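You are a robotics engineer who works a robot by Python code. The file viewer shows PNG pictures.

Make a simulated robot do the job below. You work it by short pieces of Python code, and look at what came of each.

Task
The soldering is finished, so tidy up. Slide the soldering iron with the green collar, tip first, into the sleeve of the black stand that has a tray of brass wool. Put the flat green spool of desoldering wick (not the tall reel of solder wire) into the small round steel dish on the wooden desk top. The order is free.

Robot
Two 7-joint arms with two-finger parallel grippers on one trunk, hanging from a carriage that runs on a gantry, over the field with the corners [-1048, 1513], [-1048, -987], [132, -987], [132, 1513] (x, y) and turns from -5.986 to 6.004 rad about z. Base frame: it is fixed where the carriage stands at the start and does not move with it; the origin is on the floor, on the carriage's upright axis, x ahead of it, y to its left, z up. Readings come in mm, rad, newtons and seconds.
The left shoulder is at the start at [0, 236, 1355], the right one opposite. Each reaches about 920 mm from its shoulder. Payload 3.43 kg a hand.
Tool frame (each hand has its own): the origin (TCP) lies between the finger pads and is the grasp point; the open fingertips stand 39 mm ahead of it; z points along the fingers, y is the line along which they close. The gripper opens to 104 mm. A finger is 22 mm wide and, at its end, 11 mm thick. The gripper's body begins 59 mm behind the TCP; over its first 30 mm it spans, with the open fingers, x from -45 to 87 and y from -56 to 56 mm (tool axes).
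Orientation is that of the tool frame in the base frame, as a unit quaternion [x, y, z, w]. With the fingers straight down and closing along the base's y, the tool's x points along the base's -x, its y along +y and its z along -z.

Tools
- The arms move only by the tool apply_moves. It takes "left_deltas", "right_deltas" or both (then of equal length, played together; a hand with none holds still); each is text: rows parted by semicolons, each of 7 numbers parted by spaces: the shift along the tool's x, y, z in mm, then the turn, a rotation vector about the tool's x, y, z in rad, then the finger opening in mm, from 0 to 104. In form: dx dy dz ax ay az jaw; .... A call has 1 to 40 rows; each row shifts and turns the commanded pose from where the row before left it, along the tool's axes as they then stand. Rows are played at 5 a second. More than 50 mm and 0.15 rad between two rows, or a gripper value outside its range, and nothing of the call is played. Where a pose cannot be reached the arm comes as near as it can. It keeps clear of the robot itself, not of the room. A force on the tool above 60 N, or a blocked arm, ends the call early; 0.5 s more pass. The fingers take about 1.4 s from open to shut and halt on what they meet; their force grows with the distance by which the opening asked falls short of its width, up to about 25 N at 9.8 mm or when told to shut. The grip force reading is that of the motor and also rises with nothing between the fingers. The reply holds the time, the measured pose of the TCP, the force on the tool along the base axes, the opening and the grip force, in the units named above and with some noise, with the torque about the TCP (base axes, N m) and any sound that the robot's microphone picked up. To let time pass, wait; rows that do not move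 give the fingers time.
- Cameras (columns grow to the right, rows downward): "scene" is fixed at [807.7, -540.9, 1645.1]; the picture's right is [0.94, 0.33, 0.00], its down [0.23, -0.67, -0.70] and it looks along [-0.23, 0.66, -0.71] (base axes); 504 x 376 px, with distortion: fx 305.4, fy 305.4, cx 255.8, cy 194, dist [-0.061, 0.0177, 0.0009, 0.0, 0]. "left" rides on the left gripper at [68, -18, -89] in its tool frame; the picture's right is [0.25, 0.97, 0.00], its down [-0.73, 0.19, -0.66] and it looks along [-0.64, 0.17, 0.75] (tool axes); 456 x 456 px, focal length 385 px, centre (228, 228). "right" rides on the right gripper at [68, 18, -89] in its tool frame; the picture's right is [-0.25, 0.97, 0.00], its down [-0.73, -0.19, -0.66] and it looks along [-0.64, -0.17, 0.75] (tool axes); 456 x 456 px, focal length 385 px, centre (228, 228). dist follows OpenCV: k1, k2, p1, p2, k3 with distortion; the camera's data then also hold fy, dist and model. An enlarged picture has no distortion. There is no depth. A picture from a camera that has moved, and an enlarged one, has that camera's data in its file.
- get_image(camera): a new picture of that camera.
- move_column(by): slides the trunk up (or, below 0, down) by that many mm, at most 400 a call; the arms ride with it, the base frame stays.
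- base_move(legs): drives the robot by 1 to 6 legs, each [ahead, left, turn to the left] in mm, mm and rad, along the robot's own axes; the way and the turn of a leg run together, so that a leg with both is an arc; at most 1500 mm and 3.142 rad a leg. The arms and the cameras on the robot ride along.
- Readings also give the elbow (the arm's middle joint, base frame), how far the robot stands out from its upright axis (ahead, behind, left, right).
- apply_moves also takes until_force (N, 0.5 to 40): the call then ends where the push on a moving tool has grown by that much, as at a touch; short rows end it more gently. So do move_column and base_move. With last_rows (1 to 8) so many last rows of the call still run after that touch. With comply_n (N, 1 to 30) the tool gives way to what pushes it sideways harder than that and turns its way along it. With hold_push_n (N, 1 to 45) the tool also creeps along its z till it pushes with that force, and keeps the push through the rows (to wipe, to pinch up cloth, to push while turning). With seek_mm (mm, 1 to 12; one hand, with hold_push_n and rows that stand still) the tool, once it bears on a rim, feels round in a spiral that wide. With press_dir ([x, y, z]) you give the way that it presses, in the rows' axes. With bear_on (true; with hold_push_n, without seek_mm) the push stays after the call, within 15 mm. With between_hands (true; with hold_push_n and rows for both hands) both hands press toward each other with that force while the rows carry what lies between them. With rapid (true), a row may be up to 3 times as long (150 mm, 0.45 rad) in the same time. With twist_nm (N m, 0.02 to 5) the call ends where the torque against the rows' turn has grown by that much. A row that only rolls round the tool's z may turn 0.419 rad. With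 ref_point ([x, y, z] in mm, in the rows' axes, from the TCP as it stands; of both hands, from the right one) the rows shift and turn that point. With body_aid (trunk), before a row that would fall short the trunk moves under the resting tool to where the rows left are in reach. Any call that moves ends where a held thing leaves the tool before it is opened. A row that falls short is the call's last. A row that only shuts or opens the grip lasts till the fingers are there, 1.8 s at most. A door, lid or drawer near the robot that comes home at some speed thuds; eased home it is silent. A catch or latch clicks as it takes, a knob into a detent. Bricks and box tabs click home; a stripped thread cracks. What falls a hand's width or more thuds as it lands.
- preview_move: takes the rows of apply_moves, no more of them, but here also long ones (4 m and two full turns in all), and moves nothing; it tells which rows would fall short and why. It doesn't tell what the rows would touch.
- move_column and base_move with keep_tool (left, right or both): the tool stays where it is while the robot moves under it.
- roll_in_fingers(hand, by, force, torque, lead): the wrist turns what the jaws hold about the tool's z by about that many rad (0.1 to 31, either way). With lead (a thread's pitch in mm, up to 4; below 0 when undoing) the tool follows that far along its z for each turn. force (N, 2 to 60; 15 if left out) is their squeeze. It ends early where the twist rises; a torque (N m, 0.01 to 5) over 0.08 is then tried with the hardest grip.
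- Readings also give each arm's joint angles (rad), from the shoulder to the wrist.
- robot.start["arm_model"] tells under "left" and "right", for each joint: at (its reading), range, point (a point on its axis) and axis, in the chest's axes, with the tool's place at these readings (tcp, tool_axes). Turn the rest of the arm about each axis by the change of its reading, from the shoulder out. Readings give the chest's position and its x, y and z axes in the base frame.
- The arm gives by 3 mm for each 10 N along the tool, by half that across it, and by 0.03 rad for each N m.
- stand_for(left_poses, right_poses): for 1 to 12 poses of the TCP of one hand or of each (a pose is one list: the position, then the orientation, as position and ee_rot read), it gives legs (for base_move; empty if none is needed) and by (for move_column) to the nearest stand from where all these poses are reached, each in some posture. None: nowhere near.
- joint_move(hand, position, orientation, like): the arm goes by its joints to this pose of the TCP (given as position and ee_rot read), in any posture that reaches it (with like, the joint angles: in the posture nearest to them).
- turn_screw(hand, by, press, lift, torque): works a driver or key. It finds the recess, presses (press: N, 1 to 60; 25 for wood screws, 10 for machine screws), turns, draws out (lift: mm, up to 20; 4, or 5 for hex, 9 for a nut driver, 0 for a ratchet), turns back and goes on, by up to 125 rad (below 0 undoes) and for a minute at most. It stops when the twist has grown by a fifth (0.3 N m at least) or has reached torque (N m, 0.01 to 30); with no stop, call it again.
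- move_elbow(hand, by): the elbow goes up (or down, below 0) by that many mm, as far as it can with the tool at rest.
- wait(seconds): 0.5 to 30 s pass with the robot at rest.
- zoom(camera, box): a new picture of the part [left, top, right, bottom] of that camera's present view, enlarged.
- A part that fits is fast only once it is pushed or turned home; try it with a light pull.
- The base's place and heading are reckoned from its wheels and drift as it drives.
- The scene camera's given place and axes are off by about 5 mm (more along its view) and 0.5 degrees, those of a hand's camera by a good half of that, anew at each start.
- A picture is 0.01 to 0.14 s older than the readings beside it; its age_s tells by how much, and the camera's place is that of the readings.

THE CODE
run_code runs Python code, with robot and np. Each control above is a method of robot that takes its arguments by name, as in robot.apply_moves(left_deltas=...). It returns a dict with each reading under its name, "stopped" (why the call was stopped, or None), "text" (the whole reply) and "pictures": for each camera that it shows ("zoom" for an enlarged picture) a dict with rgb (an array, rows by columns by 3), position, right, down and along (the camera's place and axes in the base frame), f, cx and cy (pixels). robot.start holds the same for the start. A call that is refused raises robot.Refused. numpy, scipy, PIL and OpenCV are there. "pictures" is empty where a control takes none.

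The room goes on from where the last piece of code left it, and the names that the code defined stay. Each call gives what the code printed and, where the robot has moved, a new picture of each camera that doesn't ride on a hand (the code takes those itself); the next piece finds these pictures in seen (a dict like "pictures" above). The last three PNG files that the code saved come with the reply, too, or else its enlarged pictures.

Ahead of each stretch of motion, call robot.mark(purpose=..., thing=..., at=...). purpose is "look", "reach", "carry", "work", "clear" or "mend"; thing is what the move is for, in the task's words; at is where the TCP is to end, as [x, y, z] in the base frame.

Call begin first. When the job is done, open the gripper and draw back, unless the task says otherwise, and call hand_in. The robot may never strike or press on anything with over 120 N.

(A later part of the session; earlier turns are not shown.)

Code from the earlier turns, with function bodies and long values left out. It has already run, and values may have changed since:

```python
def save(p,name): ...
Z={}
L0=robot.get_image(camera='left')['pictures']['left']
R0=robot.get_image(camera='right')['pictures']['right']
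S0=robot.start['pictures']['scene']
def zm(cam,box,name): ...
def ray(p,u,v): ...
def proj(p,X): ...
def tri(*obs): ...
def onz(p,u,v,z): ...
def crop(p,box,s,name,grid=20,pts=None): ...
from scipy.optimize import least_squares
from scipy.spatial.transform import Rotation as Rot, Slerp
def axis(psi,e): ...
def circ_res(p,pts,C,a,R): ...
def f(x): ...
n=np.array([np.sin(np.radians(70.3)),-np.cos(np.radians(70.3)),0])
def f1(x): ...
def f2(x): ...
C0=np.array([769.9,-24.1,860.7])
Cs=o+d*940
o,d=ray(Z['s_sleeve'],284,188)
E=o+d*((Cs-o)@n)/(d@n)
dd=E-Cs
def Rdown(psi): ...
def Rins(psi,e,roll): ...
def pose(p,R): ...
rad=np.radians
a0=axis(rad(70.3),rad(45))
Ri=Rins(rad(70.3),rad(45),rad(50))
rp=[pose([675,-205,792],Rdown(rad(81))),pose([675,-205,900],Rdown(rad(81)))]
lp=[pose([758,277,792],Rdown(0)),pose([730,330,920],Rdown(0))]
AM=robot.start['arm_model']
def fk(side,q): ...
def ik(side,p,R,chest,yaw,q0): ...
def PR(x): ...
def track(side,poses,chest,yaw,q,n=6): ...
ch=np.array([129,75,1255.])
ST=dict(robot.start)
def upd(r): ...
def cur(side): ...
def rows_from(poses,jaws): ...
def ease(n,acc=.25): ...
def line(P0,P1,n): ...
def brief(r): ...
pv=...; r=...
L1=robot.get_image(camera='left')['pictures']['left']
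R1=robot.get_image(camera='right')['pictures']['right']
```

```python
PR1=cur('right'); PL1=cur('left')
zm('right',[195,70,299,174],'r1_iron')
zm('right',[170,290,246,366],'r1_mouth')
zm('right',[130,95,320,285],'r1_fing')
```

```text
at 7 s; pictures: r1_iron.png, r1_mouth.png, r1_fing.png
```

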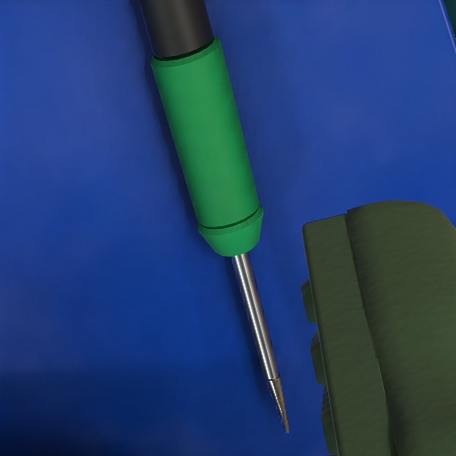

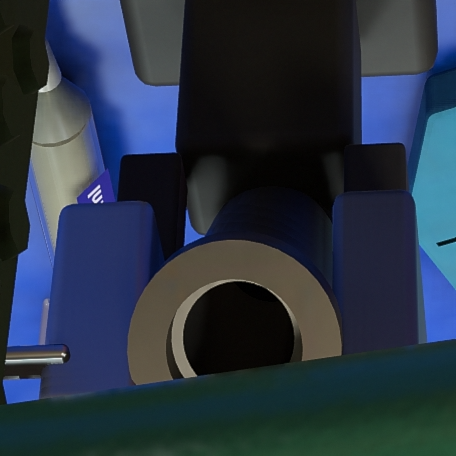

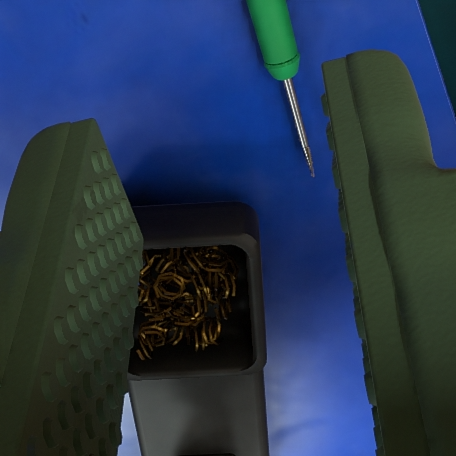

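```python
zm('left',[122,0,222,100],'l1_spool')
zm('left',[95,60,355,320],'l1_fing')
zm('right',[0,50,150,200],'r1_small')
```

```text
at 7 s; pictures: l1_spool.png, l1_fing.png, r1_small.png
```

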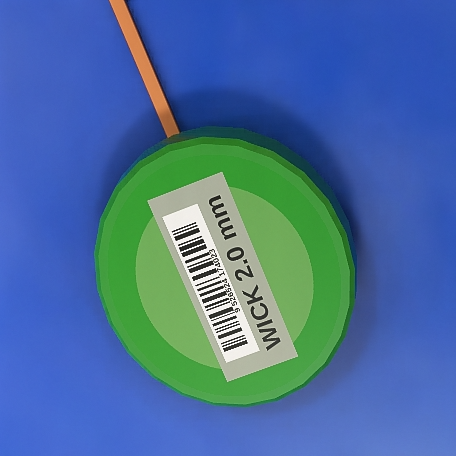

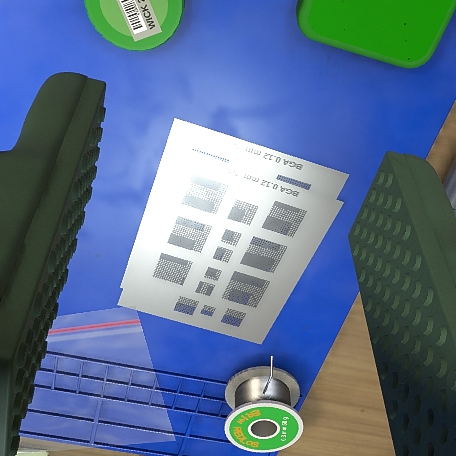

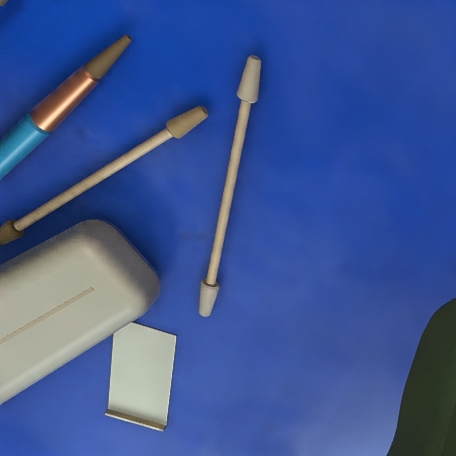

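```python
print('tip',tri(('r_iron',403,218),('r1_iron',287,433)))
print('collar f',tri(('r_iron',323,223),('r1_iron',237,249)))
print('collar b',tri(('r_iron',249,228.5),('r1_iron',185,48)))
print('mouth',tri(('r1_mouth',234,343),('l_sleeve',17,256.5)),tri(('r1_mouth',234,343),('s_sleeve',209.2,206.6)))
print('blade corner',tri(('r_iron',304,407),('r1_small',176,335)))
print('spool',tri(('l_spool',226,231),('l1_spool',223.5,276.5)))
print('stencil',tri(('l_spool',264,349),('l1_fing',174,118)))
def intool(p,PRx):
    if isinstance(p,str):p=Z[p]
    P,R=PRx; q=dict(p); q['position']=R.T@(p['position']-P)
    for k in('right','down','along'): q[k]=R.T@p[k]
    return q
def onx(q,u,v,x,i=0):
    o,d=ray(q,u,v); return o+d*(x-o[i])/d[i]
q=intool('r1_fing',PR1); print('R30',onx(q,94,119,11),onx(q,322,62,11),onx(q,143,240,-11))
q=intool('l1_fing',PL1); print('L54',onx(q,106,82,11),onx(q,387,152,11),onx(q,349,238,-11))
PR0=(np.array(robot.start['right_position']),Rot.from_quat(robot.start['right_ee_rot']).as_matrix())
PL0=(np.array(robot.start['left_position']),Rot.from_quat(robot.start['left_ee_rot']).as_matrix())
q=intool(R0,PR0); print('R104',onx(q,80,150,11),onx(q,372,76,11),onx(q,104,193,-11),onx(q,374,131,-11))
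q=intool(L0,PL0); print('L104',onx(q,83,76,11),onx(q,375,150,11),onx(q,351,193,-11),onx(q,81,131,-11))
crop('r1_mouth',[100,180,380,400],3,'a.png'); crop('r1_iron',[130,20,320,450],2.2,'b.png')
```

```text
tip (array([692.198, -98.966, 760.696]), [0.5, 0.5])
collar f (array([ 686.908, -136.518,  759.906]), [0.7, 0.7])
collar b (array([ 681.522, -171.695,  760.026]), [0.7, 0.7])
mouth (array([771.783, -22.626, 861.024]), [0.5, 0.5]) (array([768.338, -29.241, 864.986]), [0.3, 0.3])
blade corner (array([ 840.871, -170.481,  755.208]), [0.5, 0.5])
spool (array([755.362, 277.614, 763.117]), [0.1, 0.1])
stencil (array([799.949, 301.354, 757.024]), [0.1, 0.1])
R30 [ 11.    -15.883  26.631] [11.    16.317 27.233] [-11.    -16.121  27.517]
L54 [ 11.    -27.504  31.361] [11.    28.663 30.807] [-11.     29.131  31.118]
R104 [ 11.    -56.245  42.169] [11.    52.488 43.016] [-11.   -57.79  44.17] [-11.     53.348  44.821]
L104 [ 11.    -52.625  41.105] [11.    55.1   40.005] [-11.     56.742  42.373] [-11.    -53.627  43.129]
at 7 s; pictures: a.png, b.png
```

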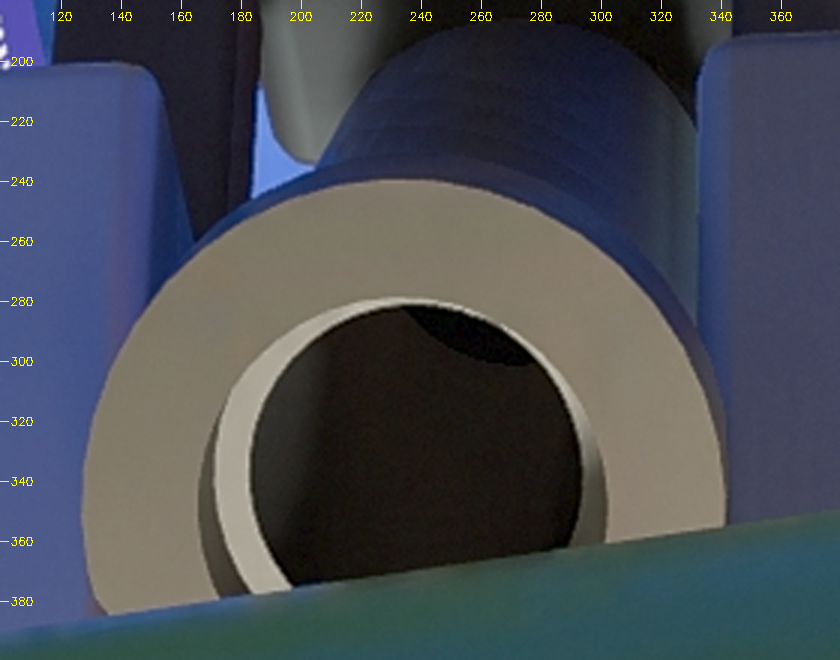

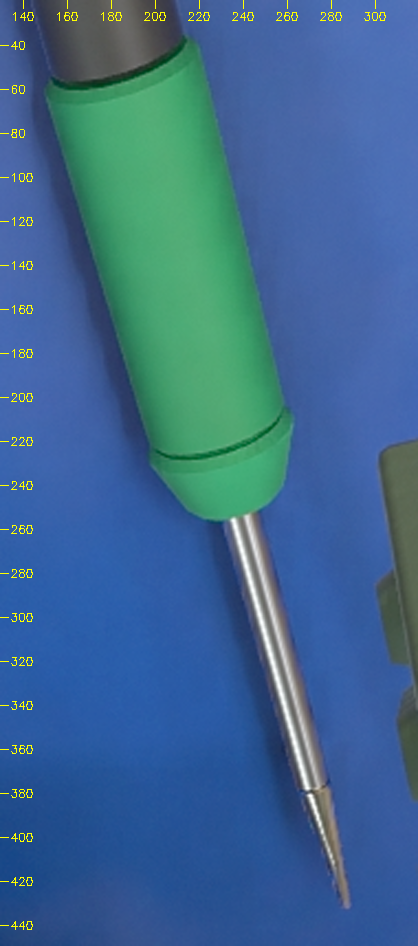

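```python
stc=tri(('r_station',275,180),('c',120,265)); print('station corner',stc)
T=onz('r1_iron',287,433,760); B=onz('r1_iron',185,49,760); H=onz(R1,215.5,1,760); print(T,B,H)
dv=(T-H)/np.linalg.norm(T-H); psi_i=np.arctan2(dv[1],dv[0]); print(np.degrees(psi_i))
G=T-112*dv; print(G)
def ztip(w): return 39-(104-w)/2*0.364
Rg=Rdown(psi_i); camp=np.r_[G[:2],778]+Rg@np.array([68,18,-89]); print('cam',camp,np.linalg.norm(camp-stc[0]))
if np.linalg.norm(camp-stc[0])>38:
    robot.mark(purpose='reach',thing='soldering iron with the green collar',at=[float(G[0]),float(G[1]),778])
    N=8
    pr=line(cur('right'),(np.r_[G[:2],793.],Rg),N)
    r=upd(robot.apply_moves(right_deltas=rows_from(pr,[25]+[20]*(N-1)))); brief(r)
    PR2=cur('right'); R2=robot.get_image(camera='right')['pictures']['right']; save(R2,'r.png')
    zm('right',[220,220,330,330],'r2_iron')
```

```text
station corner (array([ 676.414, -303.142,  813.471]), [2.3, 2.3])
[692.594 -97.983 760.   ] [ 681.929 -170.827  760.   ] [ 674.821 -220.979  760.   ]
81.77789779554423
[ 676.576 -208.832  760.   ]
cam [ 649.037 -273.559  867.   ] 67.00823513317597
stopped: None
  t 8.8
  left_position [735.7, 310.3, 929.9]
  left_ee_rot [0.001, 1.0, 0.001, -0.001]
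  left_wrist_force [-0.6, 0.4, -0.3]
  left_ft_torque [0.04, 0.02, 0.01]
  left_gripper_width 53.4
  left_grip_force 0.0
  left_joint angles [0.0, 0.442, 0.771, 0.604, 2.306, 2.292, 2.306]
  left_elbow [361.0, 308.9, 1089.5]
  right_position [678.6, -206.8, 794.6]
  right_ee_rot [-0.653, 0.758, -0.001, 0.001]
  right_wrist_force [-0.5, -0.8, 0.0]
  right_ft_torque [0.0, -0.02, 0.02]
  right_gripper_width 20.0
  right_grip_force 0.0
  right_joint angles [0.082, 0.113, 0.869, 0.611, 2.51, 1.941, 1.004]
  right_elbow [300.5, -174.2, 1037.5]
  right joints allow a turn about the tool's z of [2.094, -4.014]
  trunk travel left (down, up) [-269.0, 371.0]
  robot x, y, heading [127.3, 74.2, -0.001]
  chest position [127.9, 74.9, 1256.3]
at 9 s; pictures: scene, r.png, r2_iron.png
```

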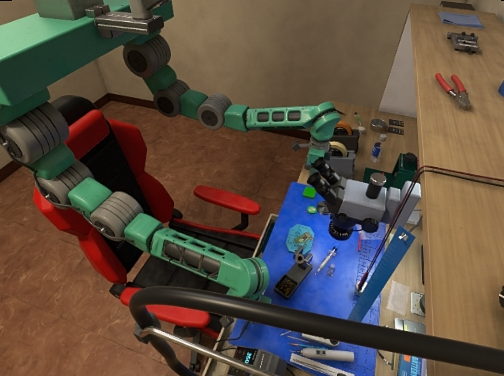

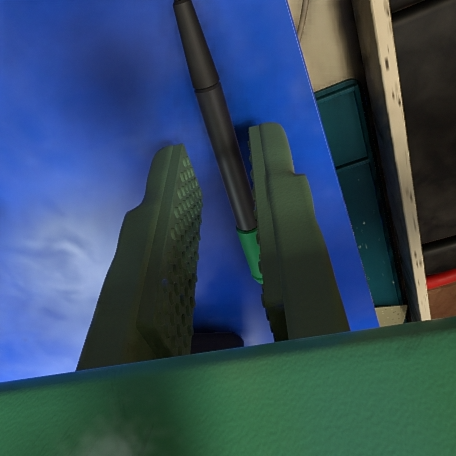

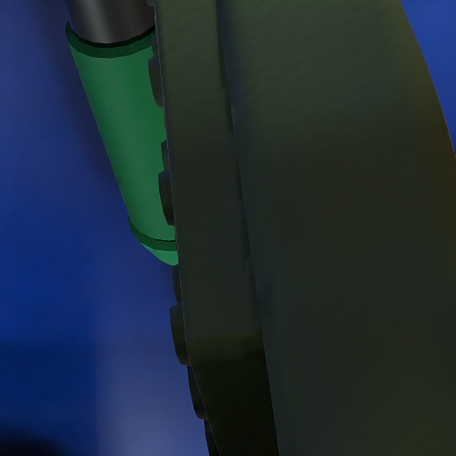

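```python
rr=robot.zoom(camera='right',box=[110,0,350,240]); print(rr['text']); Z['r2_h']=rr['pictures']['zoom']; crop('r2_h',[80,0,320,456],2,'a.png')
q=intool(R2,PR2)
for uv in [(207,87),(248,230),(182,2)]:
    X=onz(R2,*uv,760); print(X,PR2[1].T@(X-PR2[0]))
print(tri(('r_iron',126,236),(R2,207,87)),tri(('r1_iron',185,48),(R2,248,229)))
for i in range(4): print(robot.get_image(camera='right')['pictures']['right']['position'])
print(PR2[0]+PR2[1]@np.array([68,18,-89]), intool(R0,PR0)['position'], intool(R1,PR1)['position'])
```

```text
1.90 times; it has an f, cx and cy of its own
[ 673.123 -231.026  760.   ] [24.777  1.928 34.59 ]
[ 683.171 -168.483  760.   ] [-38.565   1.248  34.605]
[ 669.353 -255.583  760.   ] [49.621  2.023 34.584]
(array([ 672.992, -231.171,  758.732]), [0.6, 0.6]) (array([ 681.546, -172.482,  764.25 ]), [0.2, 0.2])
[ 648.2 -271.7  883.5]
[ 648.2 -271.7  883.5]
[ 648.2 -271.7  883.5]
[ 648.2 -271.7  883.5]
[ 650.483 -271.368  883.535] [ 68.265  17.613 -88.365] [ 67.119  18.895 -88.158]
at 9 s; pictures: a.png
```

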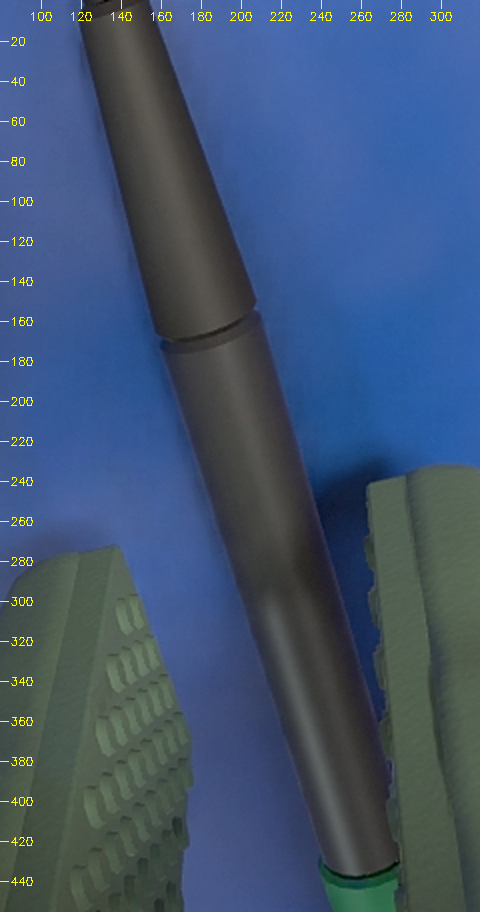

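```python
def mount(side):
    s=1 if side=='right' else -1; a=rad(14.7)*s; pt=rad(41)
    u=np.array([np.cos(a),np.sin(a),0]); al=-u*np.sin(pt)+np.array([0,0,np.cos(pt)]); ri=np.array([-np.sin(a),np.cos(a),0])
    return u*70+np.array([0,0,-89.]),np.c_[ri,np.cross(al,ri),al]
def toolpose(side,p=None):
    if p is None: p=robot.get_image(camera=side)['pictures'][side]
    if isinstance(p,str): p=Z[p]
    t,M=mount(side); Rc=Rot.from_matrix(np.c_[p['right'],p['down'],p['along']]).as_matrix(); R=Rc@M.T
    return p['position']-R@t,R
for sd,p,P in [('right',R0,PR0),('right',R1,PR1),('right',R2,PR2),('left',L0,PL0),('left',L1,PL1)]:
    tp=toolpose(sd,p); print(tp[0],tp[0]-P[0],Rot.from_matrix(tp[1]@P[1].T).as_rotvec())
PR2=toolpose('right',R2)
for uv in [(184,163),(260,428),(138,3)]:
    X=onz('r2_h',*uv,760); print(X,PR2[1].T@(X-PR2[0]))
q=intool('r2_h',PR2); print('R20',onx(q,139,272,11),onx(q,264,240,11),onx(q,175,362,-11))
print(np.linalg.norm(onz('r2_h',160,173,760)-onz('r2_h',210,159,760)))
```

```text
[ 299.585 -135.465 1084.939] [-0.515 -0.365 -0.561] [-0.002 -0.001 -0.001]
[ 676.157 -198.52   939.296] [-1.143  0.88  -0.804] [0.001 0.001 0.001]
[ 675.83  -207.305  794.557] [-2.77  -0.505 -0.043] [0.    0.001 0.001]
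[ 446.402  166.648 1080.292] [-0.098  0.448  0.392] [-0.001  0.    -0.001]
[735.588 310.186 930.645] [-0.112 -0.114  0.345] [-0.001 -0.    -0.   ]
[ 673.004 -231.398  760.   ] [24.263 -0.688 34.547]
[ 682.658 -171.165  760.   ] [-36.734  -1.406  34.576]
[ 669.142 -255.601  760.   ] [48.771 -0.416 34.535]
R20 [ 11.    -12.518  25.888] [11.     9.888 26.581] [-11.    -12.922  28.933]
8.912250006231815
at 9 s; pictures: none, as the robot has not moved
```

```python
rows='; '.join(f'0 0 {d} 0 0 0 20' for d in [4,4,3,2,1.5,1.2,1.2,1.2,1.2,1.2,1.2])
r=upd(robot.apply_moves(right_deltas=rows,until_force=2.5)); print(r['text'])
PR3=toolpose('right'); print(PR3[0])
R3=robot.get_image(camera='right')['pictures']['right']; save(R3,'r.png')
```

```text
t: 10.9
left_position: [735.6, 310.3, 929.8]
left_ee_rot: [0.001, 1.0, 0.001, -0.001]
left_wrist_force: [-0.2, -0.3, -0.5]
left_ft_torque: [-0.03, 0.01, -0.02]
left_gripper_width: 53.4
left_grip_force: 0.0
left_joint angles: [0.0, 0.442, 0.771, 0.604, 2.306, 2.292, 2.306]
left_elbow: [361.0, 308.9, 1089.5]
right_position: [676.1, -207.2, 777.0]
right_ee_rot: [-0.656, 0.755, -0.001, -0.001]
right_wrist_force: [-1.1, 0.0, 0.2]
right_ft_torque: [-0.03, 0.02, -0.03]
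right_gripper_width: 20.0
right_grip_force: 0.0
right_joint angles: [0.084, 0.131, 0.827, 0.602, 2.534, 1.894, 1.019]
right_elbow: [301.1, -176.5, 1034.7]
right joints allow a turn about the tool's z of: [1.92, -4.014]
trunk travel left (down, up): [-270.0, 370.0]
robot x, y, heading: [127.3, 74.2, -0.001]
stands out: [672.0, 94.0, 307.0, 375.0]
chest position: [127.8, 74.9, 1256.3]
chest axes: [[1.0, -0.0014, 0.0], [0.0014, 1.0, 0.0], [0.0, 0.0, 1.0]]
stopped in row 8 (right hand): the force on the tool changed by as much as was asked; the commanded pose now lies on the row's line, as far along as the tool got
[ 675.488 -206.214  777.871]
at 11 s; pictures: scene, r.png
```

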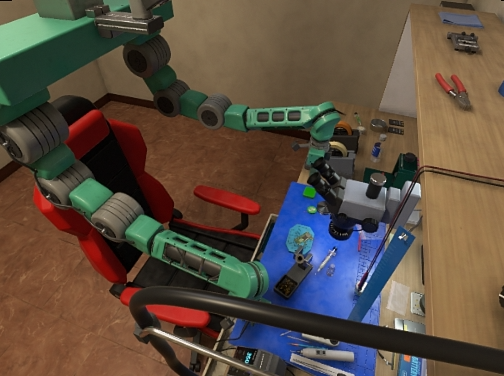

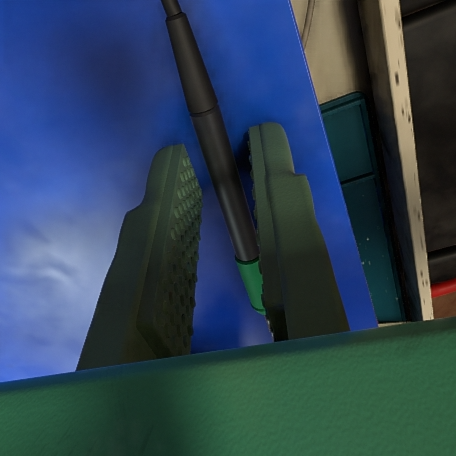

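```python
r=upd(robot.apply_moves(right_deltas='0 0 0 0 0 0 12; 0 0 1.0 0 0 0 0; 0 0 0 0 0 0 0; 0 0 0 0 0 0 0'))
def b2(r,side):
    print('stopped:',r['stopped']); print({k:r[k] for k in r if k.startswith(side) or k in('t','chest position')})
    ex=[l for l in r['text'].split('\n') if not any(l.startswith(s) for s in('t:','left','right','trunk','robot x','stands','chest'))]
    if ex: print(ex)
b2(r,'right')
R4=robot.get_image(camera='right')['pictures']['right']; save(R4,'r.png'); PR4=toolpose('right',R4); print(PR4[0])
zm('right',[110,0,350,240],'r4_h')
```

```text
stopped: None
{'t': 12.3, 'right_position': [675.7, -207.6, 776.6], 'right_ee_rot': [-0.656, 0.755, 0.001, 0.0], 'right_wrist_force': [-1.1, -0.2, 1.8], 'right_mean force': [-2.0, -0.52, 2.41], 'right_ft_torque': [0.06, 0.02, 0.06], 'right_gripper_width': 9.5, 'right_grip_force': 25.2, 'right_joint angles': [0.084, 0.131, 0.826, 0.602, 2.536, 1.894, 1.018], 'right_elbow': [301.1, -176.5, 1034.7], "right joints allow a turn about the tool's z of": [1.92, -4.014], 'chest position': [127.7, 74.7, 1256.4]}
[ 674.196 -206.822  776.983]
at 12 s; pictures: scene, r.png, r4_h.png
```

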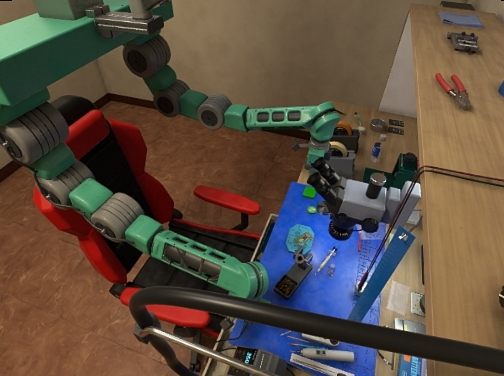

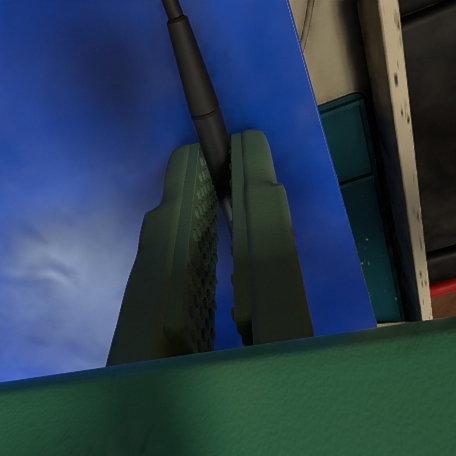

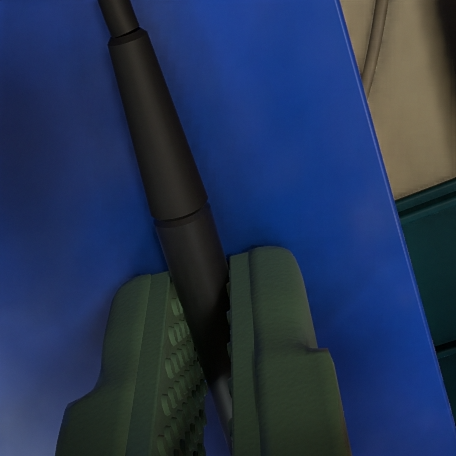

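```python
ro=[(234,239.3),(127,345),(341.3,345),(161,267),(307,268),(131,378),(193,247),(275,248)]
def f3(x):
    o,d=ray(Z['r1_mouth'],x[0],x[1]); return circ_res('r1_mouth',ro,o+d*x[2],a0,14.0)
s3=least_squares(f3,[234,345,300],diff_step=1e-4); o,d=ray(Z['r1_mouth'],*s3.x[:2]); print(s3.x,s3.fun,o+d*s3.x[2])
Z.update(L0=L0,R0=R0,S0=S0,R1=R1,R2=R2,L1=L1)
def camof(nm): return 'left' if nm[0] in 'lL' else 'right' if nm[0] in 'rR' else 'scene'
OBS={'mouth':[('r1_mouth',*s3.x[:2]),('l_sleeve',16,256),('s_sleeve',209.2,206.6)],
'tip':[('r_iron',403,218),('r1_iron',287,433),('a2',81,281)],
'cf':[('r_iron',323,223),('r1_iron',237,249),('a2',52,337)],
'cb':[('r_iron',249,228.5),('r1_iron',185,48),('r2_h',260,426)],
'he':[('r_iron',126,236),('r2_h',184,163)],
'blade':[('r_iron',304,407),('r1_small',176,335)],
'spool':[('l_spool',226,231),('l1_spool',223.5,276.5),('b2',184,244)],
'tail':[('l_spool',176,99),('b2',101,269)],
'sten':[('l_spool',264,349),('l1_fing',174,118)],
'needle':[('r_stand',305,301),('a2',368,198)],
'c1':[('l_sleeve',58,206),('s_sleeve',139,140)],
'c2':[('l_sleeve',258,280),('s_sleeve',225,41)],
'c3':[('l_sleeve',159,371),('s_sleeve',335,137)],
'c4':[('l_sleeve',146,402),('s_sleeve',373,162)],
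}
names=list(OBS); X0=np.array([tri(*OBS[k])[0] for k in names])
def corr(p,e):
    q=dict(p); M=np.c_[p['right'],p['down'],p['along']]; M2=M@Rot.from_rotvec(e[3:]).as_matrix()
    q['position']=p['position']+M@e[:3]; q['right'],q['down'],q['along']=M2.T; return q
CI={'scene':0,'left':1,'right':2}
FING=[('right','r1_fing',(94,119),(322,62)),('right','r2_h',(139,272),(264,240)),('left','l1_fing',(106,82),(387,152)),('right','R0',(80,150),(372,76)),('left','L0',(83,76),(375,150))]
def fb(x):
    E=x[:18].reshape(3,6); X=x[18:].reshape(-1,3); out=[]
    for k,Xk in zip(names,X):
        for nm,u,v in OBS[k]:
            o,d=ray(corr(Z[nm],E[CI[camof(nm)]]),u,v); w=Xk-o; out+=list((w-d*(w@d))/0.7)
    out+=list(E[0,:3]/4)+list(E[0,3:]/.006)+list(E[1:,:3].ravel()/1.8)+list(E[1:,3:].ravel()/.004)
    out.append((X[names.index('cb')][2]-759.7)/.7); out.append((X[names.index('sten')][2]-754.5)/1)
    out.append((np.linalg.norm(X[0]-corr(Z['r1_mouth'],E[2])['position'])-s3.x[2])/2)
    for sd,nm,A,B in FING:
        q=corr(intool(nm,toolpose(sd,nm)),E[CI[sd]]); a=onx(q,*A,11); b=onx(q,*B,11); out.append((a[1]+b[1])/2/.4)
    return np.array(out)
sb=least_squares(fb,np.r_[np.zeros(18),X0.ravel()],x_scale='jac'); EC=sb.x[:18].reshape(3,6); XB=dict(zip(names,sb.x[18:].reshape(-1,3)))
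print(EC,np.abs(sb.fun).max()); 
for k in XB: print(k,XB[k])
```

```text
[233.891 348.51  314.348] [ 0.387  0.125  0.089 -0.515 -0.589  0.041  0.074  0.385] [770.354 -24.805 862.933]
[[ 2.6   -0.562  2.445  0.001 -0.001 -0.007]
 [-0.561  0.519  0.87   0.002 -0.001  0.001]
 [ 1.193  0.101  0.094  0.001  0.     0.   ]] 1.164801353292097
mouth [770.068 -22.916 862.09 ]
tip [690.821 -98.671 761.157]
cf [ 685.814 -135.455  760.533]
cb [ 681.075 -170.822  759.759]
he [ 672.247 -230.333  758.67 ]
blade [ 840.233 -169.496  754.965]
spool [757.014 277.004 760.744]
tail [723.95  254.927 754.381]
sten [801.623 300.73  754.563]
needle [827.572   2.142 761.446]
c1 [749.893 -11.938 864.816]
c2 [762.738  23.533 864.429]
c3 [794.374   3.546 866.281]
c4 [804.773   0.014 866.354]
at 12 s; pictures: none, as the robot has not moved
```

```python
from scipy.interpolate import PchipInterpolator
Cm=np.array([770.1,-23.3,862.3]); a0=axis(rad(70.3),rad(45))
def best(side):
    A=toolpose(side); B=cur(side)
    return (A[0]+B[0])/2, Rot.from_matrix([A[1],B[1]]).mean().as_matrix()
Pg=(np.array([675.3,-207.1,776.8]),best('right')[1])
tip_t=Pg[1].T@(XB['tip']-Pg[0]); print(tip_t); tip_t[1]=0; tip_t[2]=16.5
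Ri=Rins(rad(70.3),rad(45.3),rad(50))
tip0=Pg[0]+Pg[1]@tip_t; tipE=Cm-14*a0
ks=[0,.2,.5,.8,1]
tp=PchipInterpolator(ks,[tip0,tip0+[2,2,45],[715,-78,862],[754,-50,884],tipE])
fr=PchipInterpolator(ks,[0,.04,.42,.88,1]); sl=Slerp([0,1],Rot.from_matrix([Pg[1],Ri]))
N=17; pr=[]
for s_ in ease(N):
    s_=min(s_,1); R_=sl(float(np.clip(fr(s_),0,1))).as_matrix(); pr.append((tp(s_)-R_@tip_t,R_))
for p_,R_ in pr[::2]: print(p_.round(),(p_+R_@tip_t).round(),(p_+R_@[0,0,-215]).round())
rows=rows_from(pr,[0]*N); pv=robot.preview_move(right_deltas=rows)['text']; print(pv)
if 'every row is in reach' in pv:
    robot.mark(purpose='carry',thing='soldering iron with the green collar',at=[float(v) for v in Cm+60*a0-Ri@tip_t])
    r=upd(robot.apply_moves(right_deltas=rows)); b2(r,'right')
    R5=robot.get_image(camera='right')['pictures']['right']; save(R5,'r.png'); PR5=best('right'); print(PR5[0],pr[-1][0],PR5[0]+PR5[1]@tip_t,tipE)
    zm('scene',[268,232,322,277],'s5'); zm('right',[110,0,350,240],'r5_h')
```

```text
[-109.499   -0.322   15.878]
[ 675. -207.  777.] [691. -99. 761.] [ 676. -208.  992.]
[ 675. -207.  786.] [691. -99. 769.] [ 675. -207. 1001.]
[ 677. -206.  813.] [692. -97. 794.] [ 674. -201. 1028.]
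[ 683. -199.  855.] [697. -92. 828.] [ 665. -174. 1068.]
[ 695. -180.  905.] [711. -81. 857.] [ 646. -112. 1103.]
[ 709. -154.  940.] [730. -68. 874.] [ 627.  -47. 1108.]
[ 722. -124.  963.] [752. -52. 884.] [ 614.   12. 1090.]
[ 729. -103.  964.] [763. -40. 880.] [ 610.   42. 1068.]
[731. -95. 958.] [766. -33. 873.] [ 609.   53. 1056.]
Traceback (most recent call last):
  File "code24", line 17, in <module>
    rows=rows_from(pr,[0]*N); pv=robot.preview_move(right_deltas=rows)['text']; print(pv)
  File "code14", line 11, in rows_from
    assert np.linalg.norm(d)<=50 and np.linalg.norm(w)<=.15,(d,w)
           ^^^^^^^^^^^^^^^^^^^^^^^^^^^^^^^^^^^^^^^^^^^^^^^^
AssertionError: (array([ -7.277, -12.949, -18.421]), array([ 0.1  ,  0.11 , -0.022]))
at 12 s; pictures: none, as the robot has not moved
```

```python
N=21; pr=[]
for s_ in ease(N):
    s_=min(s_,1); R_=sl(float(np.clip(fr(s_),0,1))).as_matrix(); pr.append((tp(s_)-R_@tip_t,R_))
rows=rows_from(pr,[0]*N); pv=robot.preview_move(right_deltas=rows)['text']; print(pv)
if 'every row is in reach' in pv:
    robot.mark(purpose='carry',thing='soldering iron with the green collar',at=[float(v) for v in Cm+60*a0-Ri@tip_t])
    r=upd(robot.apply_moves(right_deltas=rows)); b2(r,'right')
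    R5=robot.get_image(camera='right')['pictures']['right']; save(R5,'r.png'); PR5=best('right'); print(PR5[0],pr[-1][0],PR5[0]+PR5[1]@tip_t,tipE)
    zm('scene',[268,232,322,277],'s5'); zm('right',[110,0,350,240],'r5_h')
```

```text
every row is in reach
stopped: None
{'t': 16.6, 'right_position': [732.0, -95.5, 957.4], 'right_ee_rot': [0.615, -0.59, 0.519, 0.063], 'right_wrist_force': [-0.9, -0.9, 0.0], 'right_ft_torque': [-0.01, 0.01, 0.02], 'right_gripper_width': 9.5, 'right_grip_force': 24.7, 'right_joint angles': [-0.415, 0.0, 0.923, 0.82, 1.571, 1.693, 1.422], 'right_elbow': [266.1, -101.2, 1026.6], "right joints allow a turn about the tool's z of": [1.571, -4.712], 'chest position': [127.7, 74.9, 1256.3]}
[731.782 -95.349 957.517] [731.441 -93.775 957.492] [766.802 -34.351 871.988] [766.763 -32.62  872.199]
at 17 s; pictures: scene, r.png, s5.png, r5_h.png
```

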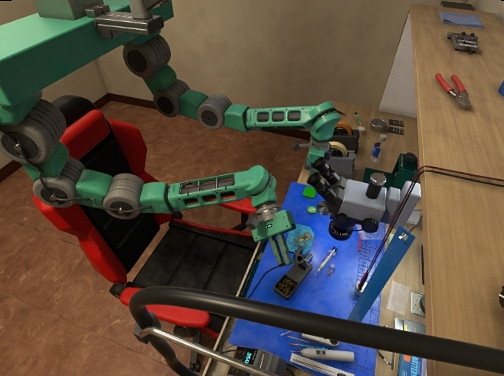

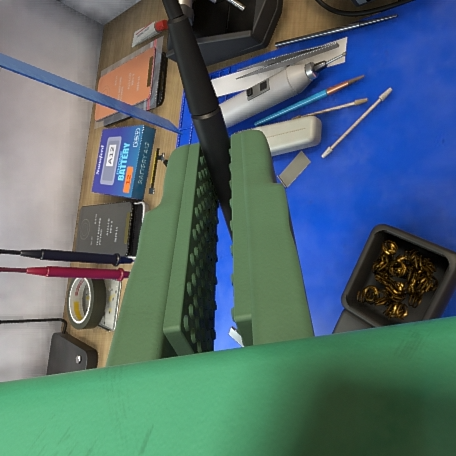

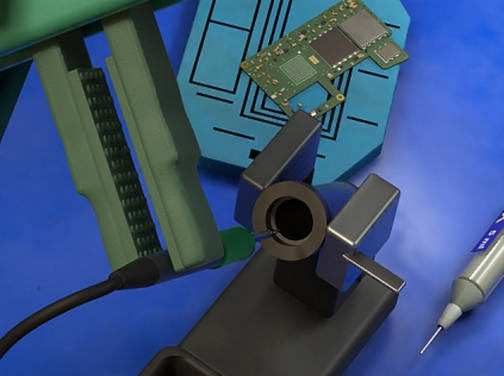

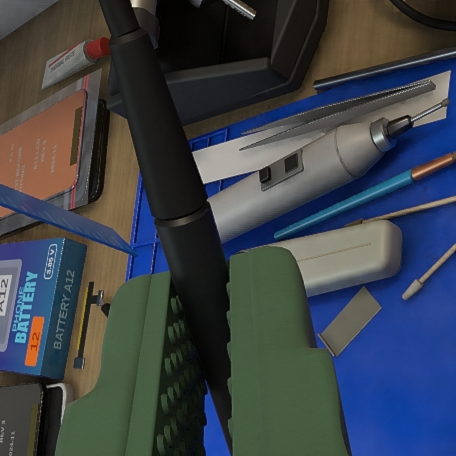

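```python
p=zm('scene',[276,248,308,272],'s5b'); pc=corr(p,EC[0])
ax=np.array([XB['mouth']-a0*s_ for s_ in (0,15,52,88,125,149,173)])
print(proj(pc,ax))
print(proj(pc,np.array([PR5[0]+PR5[1]@(tip_t+[s_,0,0]) for s_ in (0,37,73,110,134,158)])))
crop('s5b',[60,100,440,330],3,'a.png',pts=proj(pc,ax))
```

```text
[[363.422 167.132]
 [339.63  173.412]
 [277.79  189.734]
 [212.906 206.86 ]
 [140.776 225.899]
 [ 90.711 239.113]
 [ 37.807 253.077]]
[[339.03  181.763]
 [278.134 197.274]
 [214.228 213.551]
 [143.171 231.65 ]
 [ 93.841 244.215]
 [ 41.705 257.495]]
at 17 s; pictures: s5b.png, a.png
```

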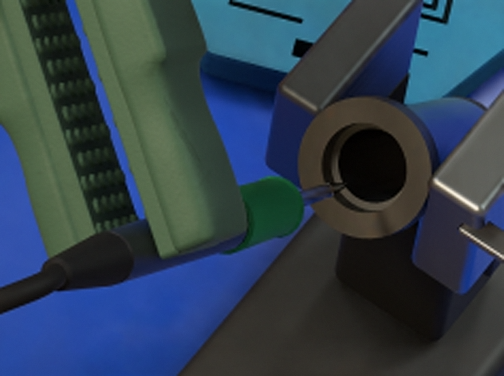

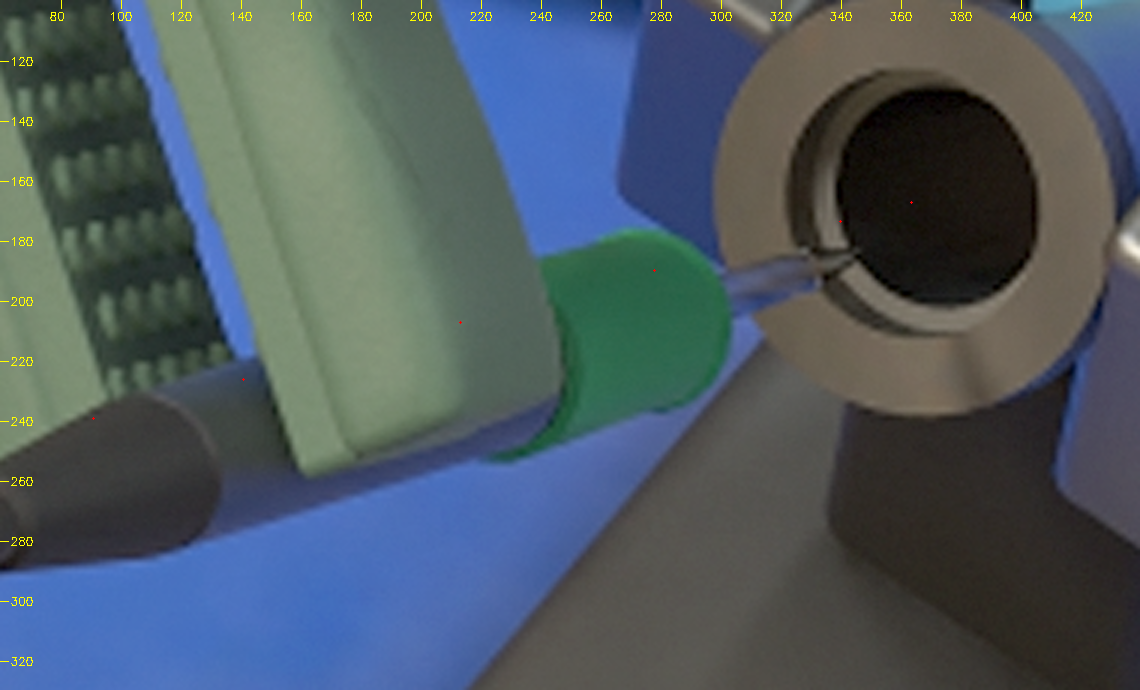

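```python
e1=np.cross(a0,[0,0,1]); e1/=np.linalg.norm(e1); e2=np.cross(e1,a0)   # right, up across the sleeve
def offaxis(pc,uv,s_,mouth_uv):
    M=XB['mouth']; dpx=np.array(mouth_uv)-proj(pc,M); X=M-a0*s_; u0=proj(pc,X)
    J=np.c_[proj(pc,X+e1)-u0,proj(pc,X+e2)-u0]; return np.linalg.solve(J,np.array(uv)-dpx-u0)
for uv,s_ in [((346,184),15),((274,206),57),((224,222),88),((106,257),149),((52,278),173)]: print(s_,offaxis(pc,uv,s_,(365,167)))
off=offaxis(pc,(274,206),57,(365,167))*.5+offaxis(pc,(346,184),15,(365,167))*.5
P,R_=PR5; dl=-(off[0]*e1+off[1]*e2); print(dl)
N=7; es=ease(N); pr=[(P+a0*42*s_+dl*min(1,s_*3),R_) for s_ in es]
robot.mark(purpose='carry',thing='soldering iron with the green collar into the sleeve of the black stand',at=[float(v) for v in Cm+60*a0-Ri@tip_t])
r=upd(robot.apply_moves(right_deltas=rows_from(pr,[0]*N),until_force=3)); b2(r,'right')
R6=robot.get_image(camera='right')['pictures']['right']; save(R6,'r.png'); PR6=best('right'); tt=PR6[0]+PR6[1]@tip_t-XB['mouth']; print(tt@a0,tt@e1,tt@e2)
p=zm('scene',[276,248,308,272],'s6'); crop('s6',[100,80,480,310],3,'a.png',pts=proj(pc,ax))
```

```text
15 [ 1.856 -1.295]
57 [ 1.85  -1.938]
88 [ 2.912 -1.408]
149 [ 3.622 -1.278]
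173 [ 3.937 -2.34 ]
[-1.359  1.701  1.143]
stopped: None
{'t': 19.0, 'right_position': [741.3, -67.0, 929.5], 'right_ee_rot': [0.616, -0.59, 0.519, 0.062], 'right_wrist_force': [-0.1, -0.1, 0.3], 'right_ft_torque': [0.02, -0.01, 0.01], 'right_gripper_width': 9.5, 'right_grip_force': 24.9, 'right_joint angles': [-0.459, 0.106, 0.846, 0.7, 1.553, 1.686, 1.527], 'right_elbow': [281.2, -87.0, 1032.1], "right joints allow a turn about the tool's z of": [1.571, -4.712], 'chest position': [127.8, 76.2, 1256.2]}
25.68802991211531 -0.7876834266516569 0.49437201786749674
at 19 s; pictures: scene, r.png, s6.png, a.png
```

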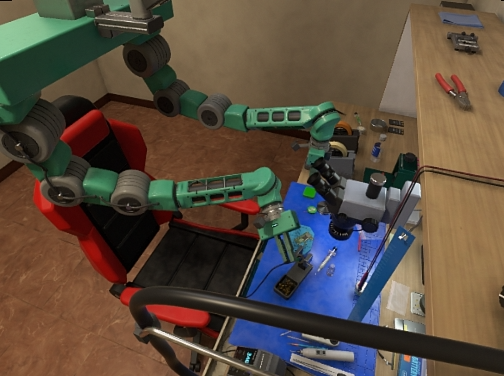

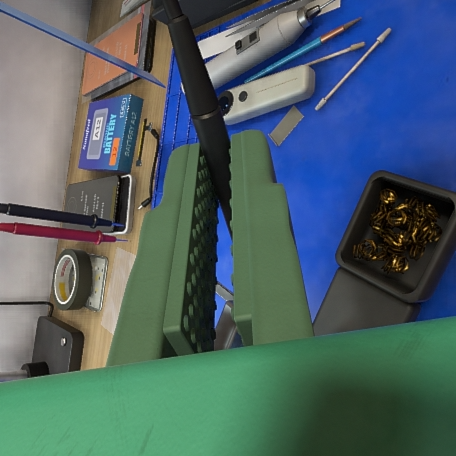

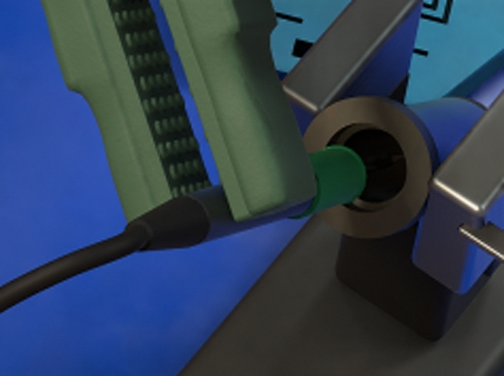

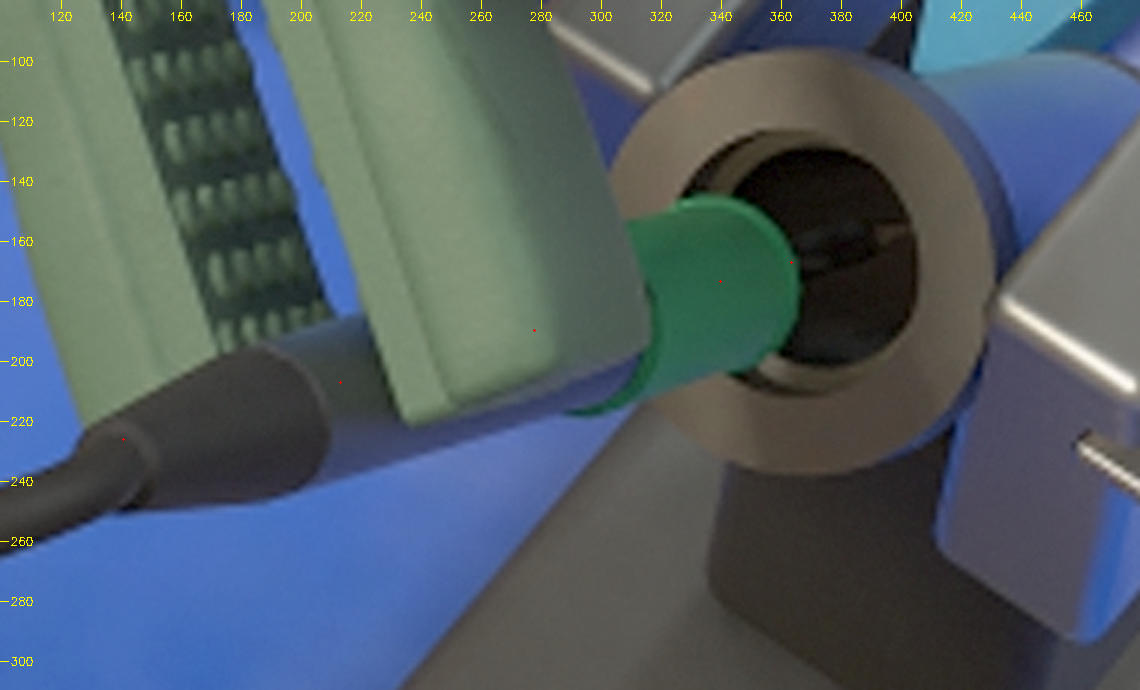

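```python
P,R_=PR6
steps=np.cumsum([0,4,4,3,3,3,3,3,2.5]+[2]*22)
pr=[(P+a0*s_,R_) for s_ in steps]
r=upd(robot.apply_moves(right_deltas=rows_from(pr,[0]*(len(pr)-1)),until_force=2.5)); b2(r,'right')
R7=robot.get_image(camera='right')['pictures']['right']; save(R7,'r.png'); PR7=best('right'); tt=PR7[0]+PR7[1]@tip_t-XB['mouth']; print(tt@a0,tt@e1,tt@e2)
p=zm('scene',[276,248,308,272],'s7')
```

```text
stopped: stopped in row 14 (right hand): the force on the tool changed by as much as was asked; the commanded pose now lies on the row's line, as far along as the tool got
{'t': 22.3, 'right_position': [749.1, -44.1, 905.1], 'right_ee_rot': [0.616, -0.589, 0.52, 0.062], 'right_wrist_force': [0.9, 0.1, 0.3], 'right_ft_torque': [-0.07, -0.01, 0.0], 'right_gripper_width': 9.5, 'right_grip_force': 24.7, 'right_joint angles': [-0.489, 0.222, 0.742, 0.613, 1.545, 1.674, 1.614], 'right_elbow': [295.4, -74.3, 1036.0], "right joints allow a turn about the tool's z of": [1.396, -4.712], 'chest position': [127.8, 76.1, 1256.2]}
["stopped in row 14 (right hand): the force on the tool changed by as much as was asked; the commanded pose now lies on the row's line, as far along as the tool got"]
59.94575923685976 -0.8687599484868472 -0.37044185835213495
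at 22 s; pictures: scene, r.png, s7.png
```

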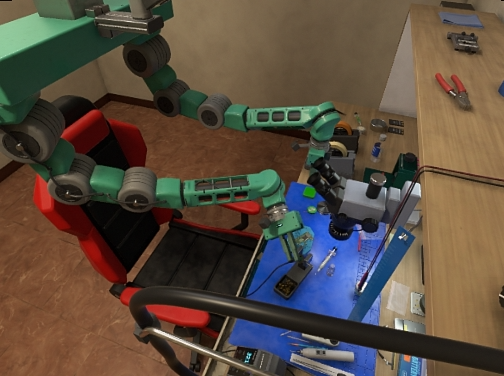

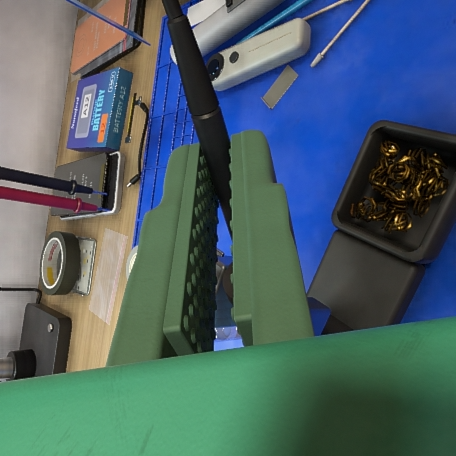

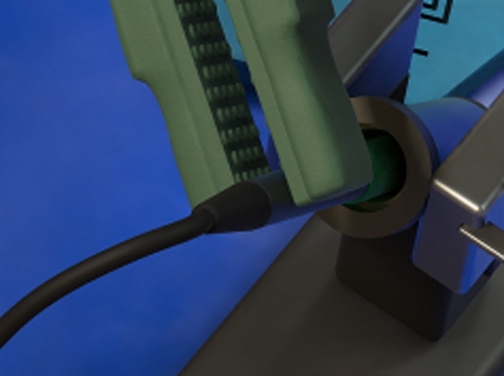

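```python
P,R_=PR7
end=np.array([676.,-8,968])
cur_=PchipInterpolator([0,.5,1],[P,P-R_[:,2]*45,end])
N=7; pr=[(P,R_),(P,R_)]+[(cur_(min(s_,1)),R_) for s_ in ease(N)[1:]]
q_,e_,pts=ik('right',end,R_,np.array(ST['chest position']),0,np.array(ST['right_joint angles'])); print(q_,e_,pts.round())
rows=rows_from(pr,[38]*(N+1)); pv=robot.preview_move(right_deltas=rows)['text']; print(pv)
if 'every row is in reach' in pv:
    robot.mark(purpose='clear',thing='soldering iron with the green collar',at=[float(v) for v in end])
    r=upd(robot.apply_moves(right_deltas=rows)); b2(r,'right')
    R8=robot.get_image(camera='right')['pictures']['right']; save(R8,'r.png')
    zm('scene',[255,235,335,295],'s8'); zm('scene',[0,70,270,330],'s_chair')
```

```text
[-0.612 -0.051  0.992  0.824  1.416  1.938  1.38 ] 0.0038448781007899987 [[ 128. -160. 1359.]
 [ 128. -160. 1256.]
 [ 121. -165. 1095.]
 [ 246.  -77. 1030.]
 [ 349.   -5. 1016.]
 [ 554.  140. 1065.]
 [ 594.   91. 1033.]]
every row is in reach
stopped: None
{'t': 25.0, 'right_position': [676.8, -7.4, 969.9], 'right_ee_rot': [0.616, -0.589, 0.52, 0.062], 'right_wrist_force': [-0.4, -0.6, -0.4], 'right_ft_torque': [0.02, -0.03, 0.03], 'right_gripper_width': 37.2, 'right_grip_force': 0.0, 'right_joint angles': [-0.616, -0.042, 0.984, 0.82, 1.414, 1.944, 1.379], 'right_elbow': [243.7, -78.5, 1027.3], "right joints allow a turn about the tool's z of": [1.745, -4.538], 'chest position': [128.0, 76.2, 1256.2]}
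at 25 s; pictures: scene, r.png, s8.png, s_chair.png
```

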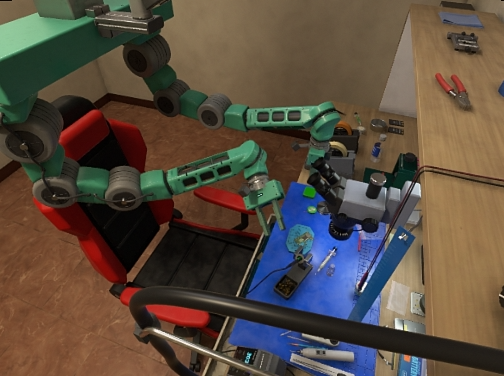

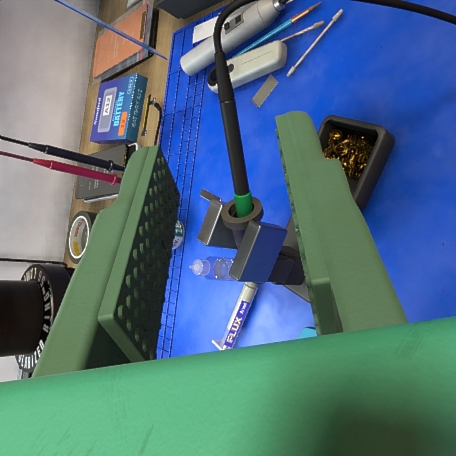

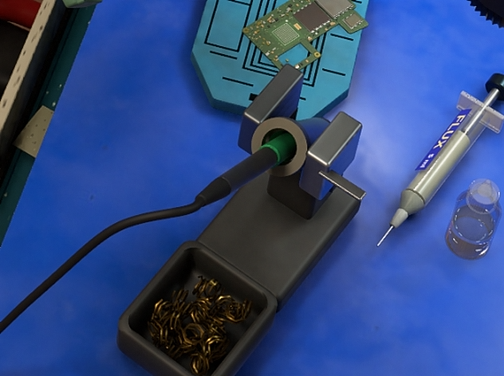

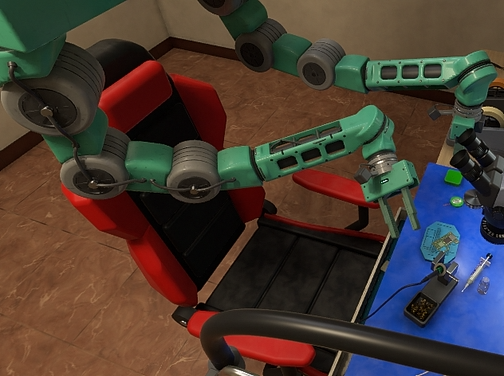

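```python
def cz(nm): 
    p=Z[nm] if isinstance(nm,str) else nm
    return corr(p,EC[0])
print('armL',onz(cz(S0),196,190,657),onz(cz(S0),258,208,657)); print('armR',onz(cz(S0),122,294,657),onz(cz(S0),208,319,657))
for yc in (0,40,80):
  for A,B in [((125,135),(172,95)),((100,100),(155,62))]:
    o,d1=ray(cz('s_chair'),*A); o,d2=ray(cz('s_chair'),*B); d1=d1/-d1[2]; d2=d2/-d2[2]; h=(yc-o[1])/((d1[1]+d2[1])/2); print(yc,o+d1*h,o+d2*h)
print('ring',tri((R8,30,318),(cz('s_micro'),175,300)))
zm('scene',[295,95,425,192],'s_far'); zm('scene',[362,112,395,137],'s_dish'); zm('scene',[30,85,160,235],'s_chair2')
```

```text
armL [223.88  310.212 657.   ] [528.512 301.194 657.   ]
armR [ 215.991 -235.461  657.   ] [ 534.194 -211.662  657.   ]
0 [  98.511  -75.328 1088.166] [  95.285   75.328 1088.166]
0 [  81.962  -75.309 1169.928] [  85.158   75.309 1169.928]
40 [  45.657  -40.928 1046.862] [  42.192  120.928 1046.862]
40 [  27.878  -40.908 1134.703] [  31.311  120.908 1134.703]
80 [  -7.197   -6.528 1005.559] [ -10.902  166.528 1005.559]
80 [ -26.206   -6.506 1099.479] [ -22.536  166.506 1099.479]
ring (array([863.642,  60.78 , 948.796]), [7.0, 7.0])
at 25 s; pictures: s_far.png, s_dish.png, s_chair2.png
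```

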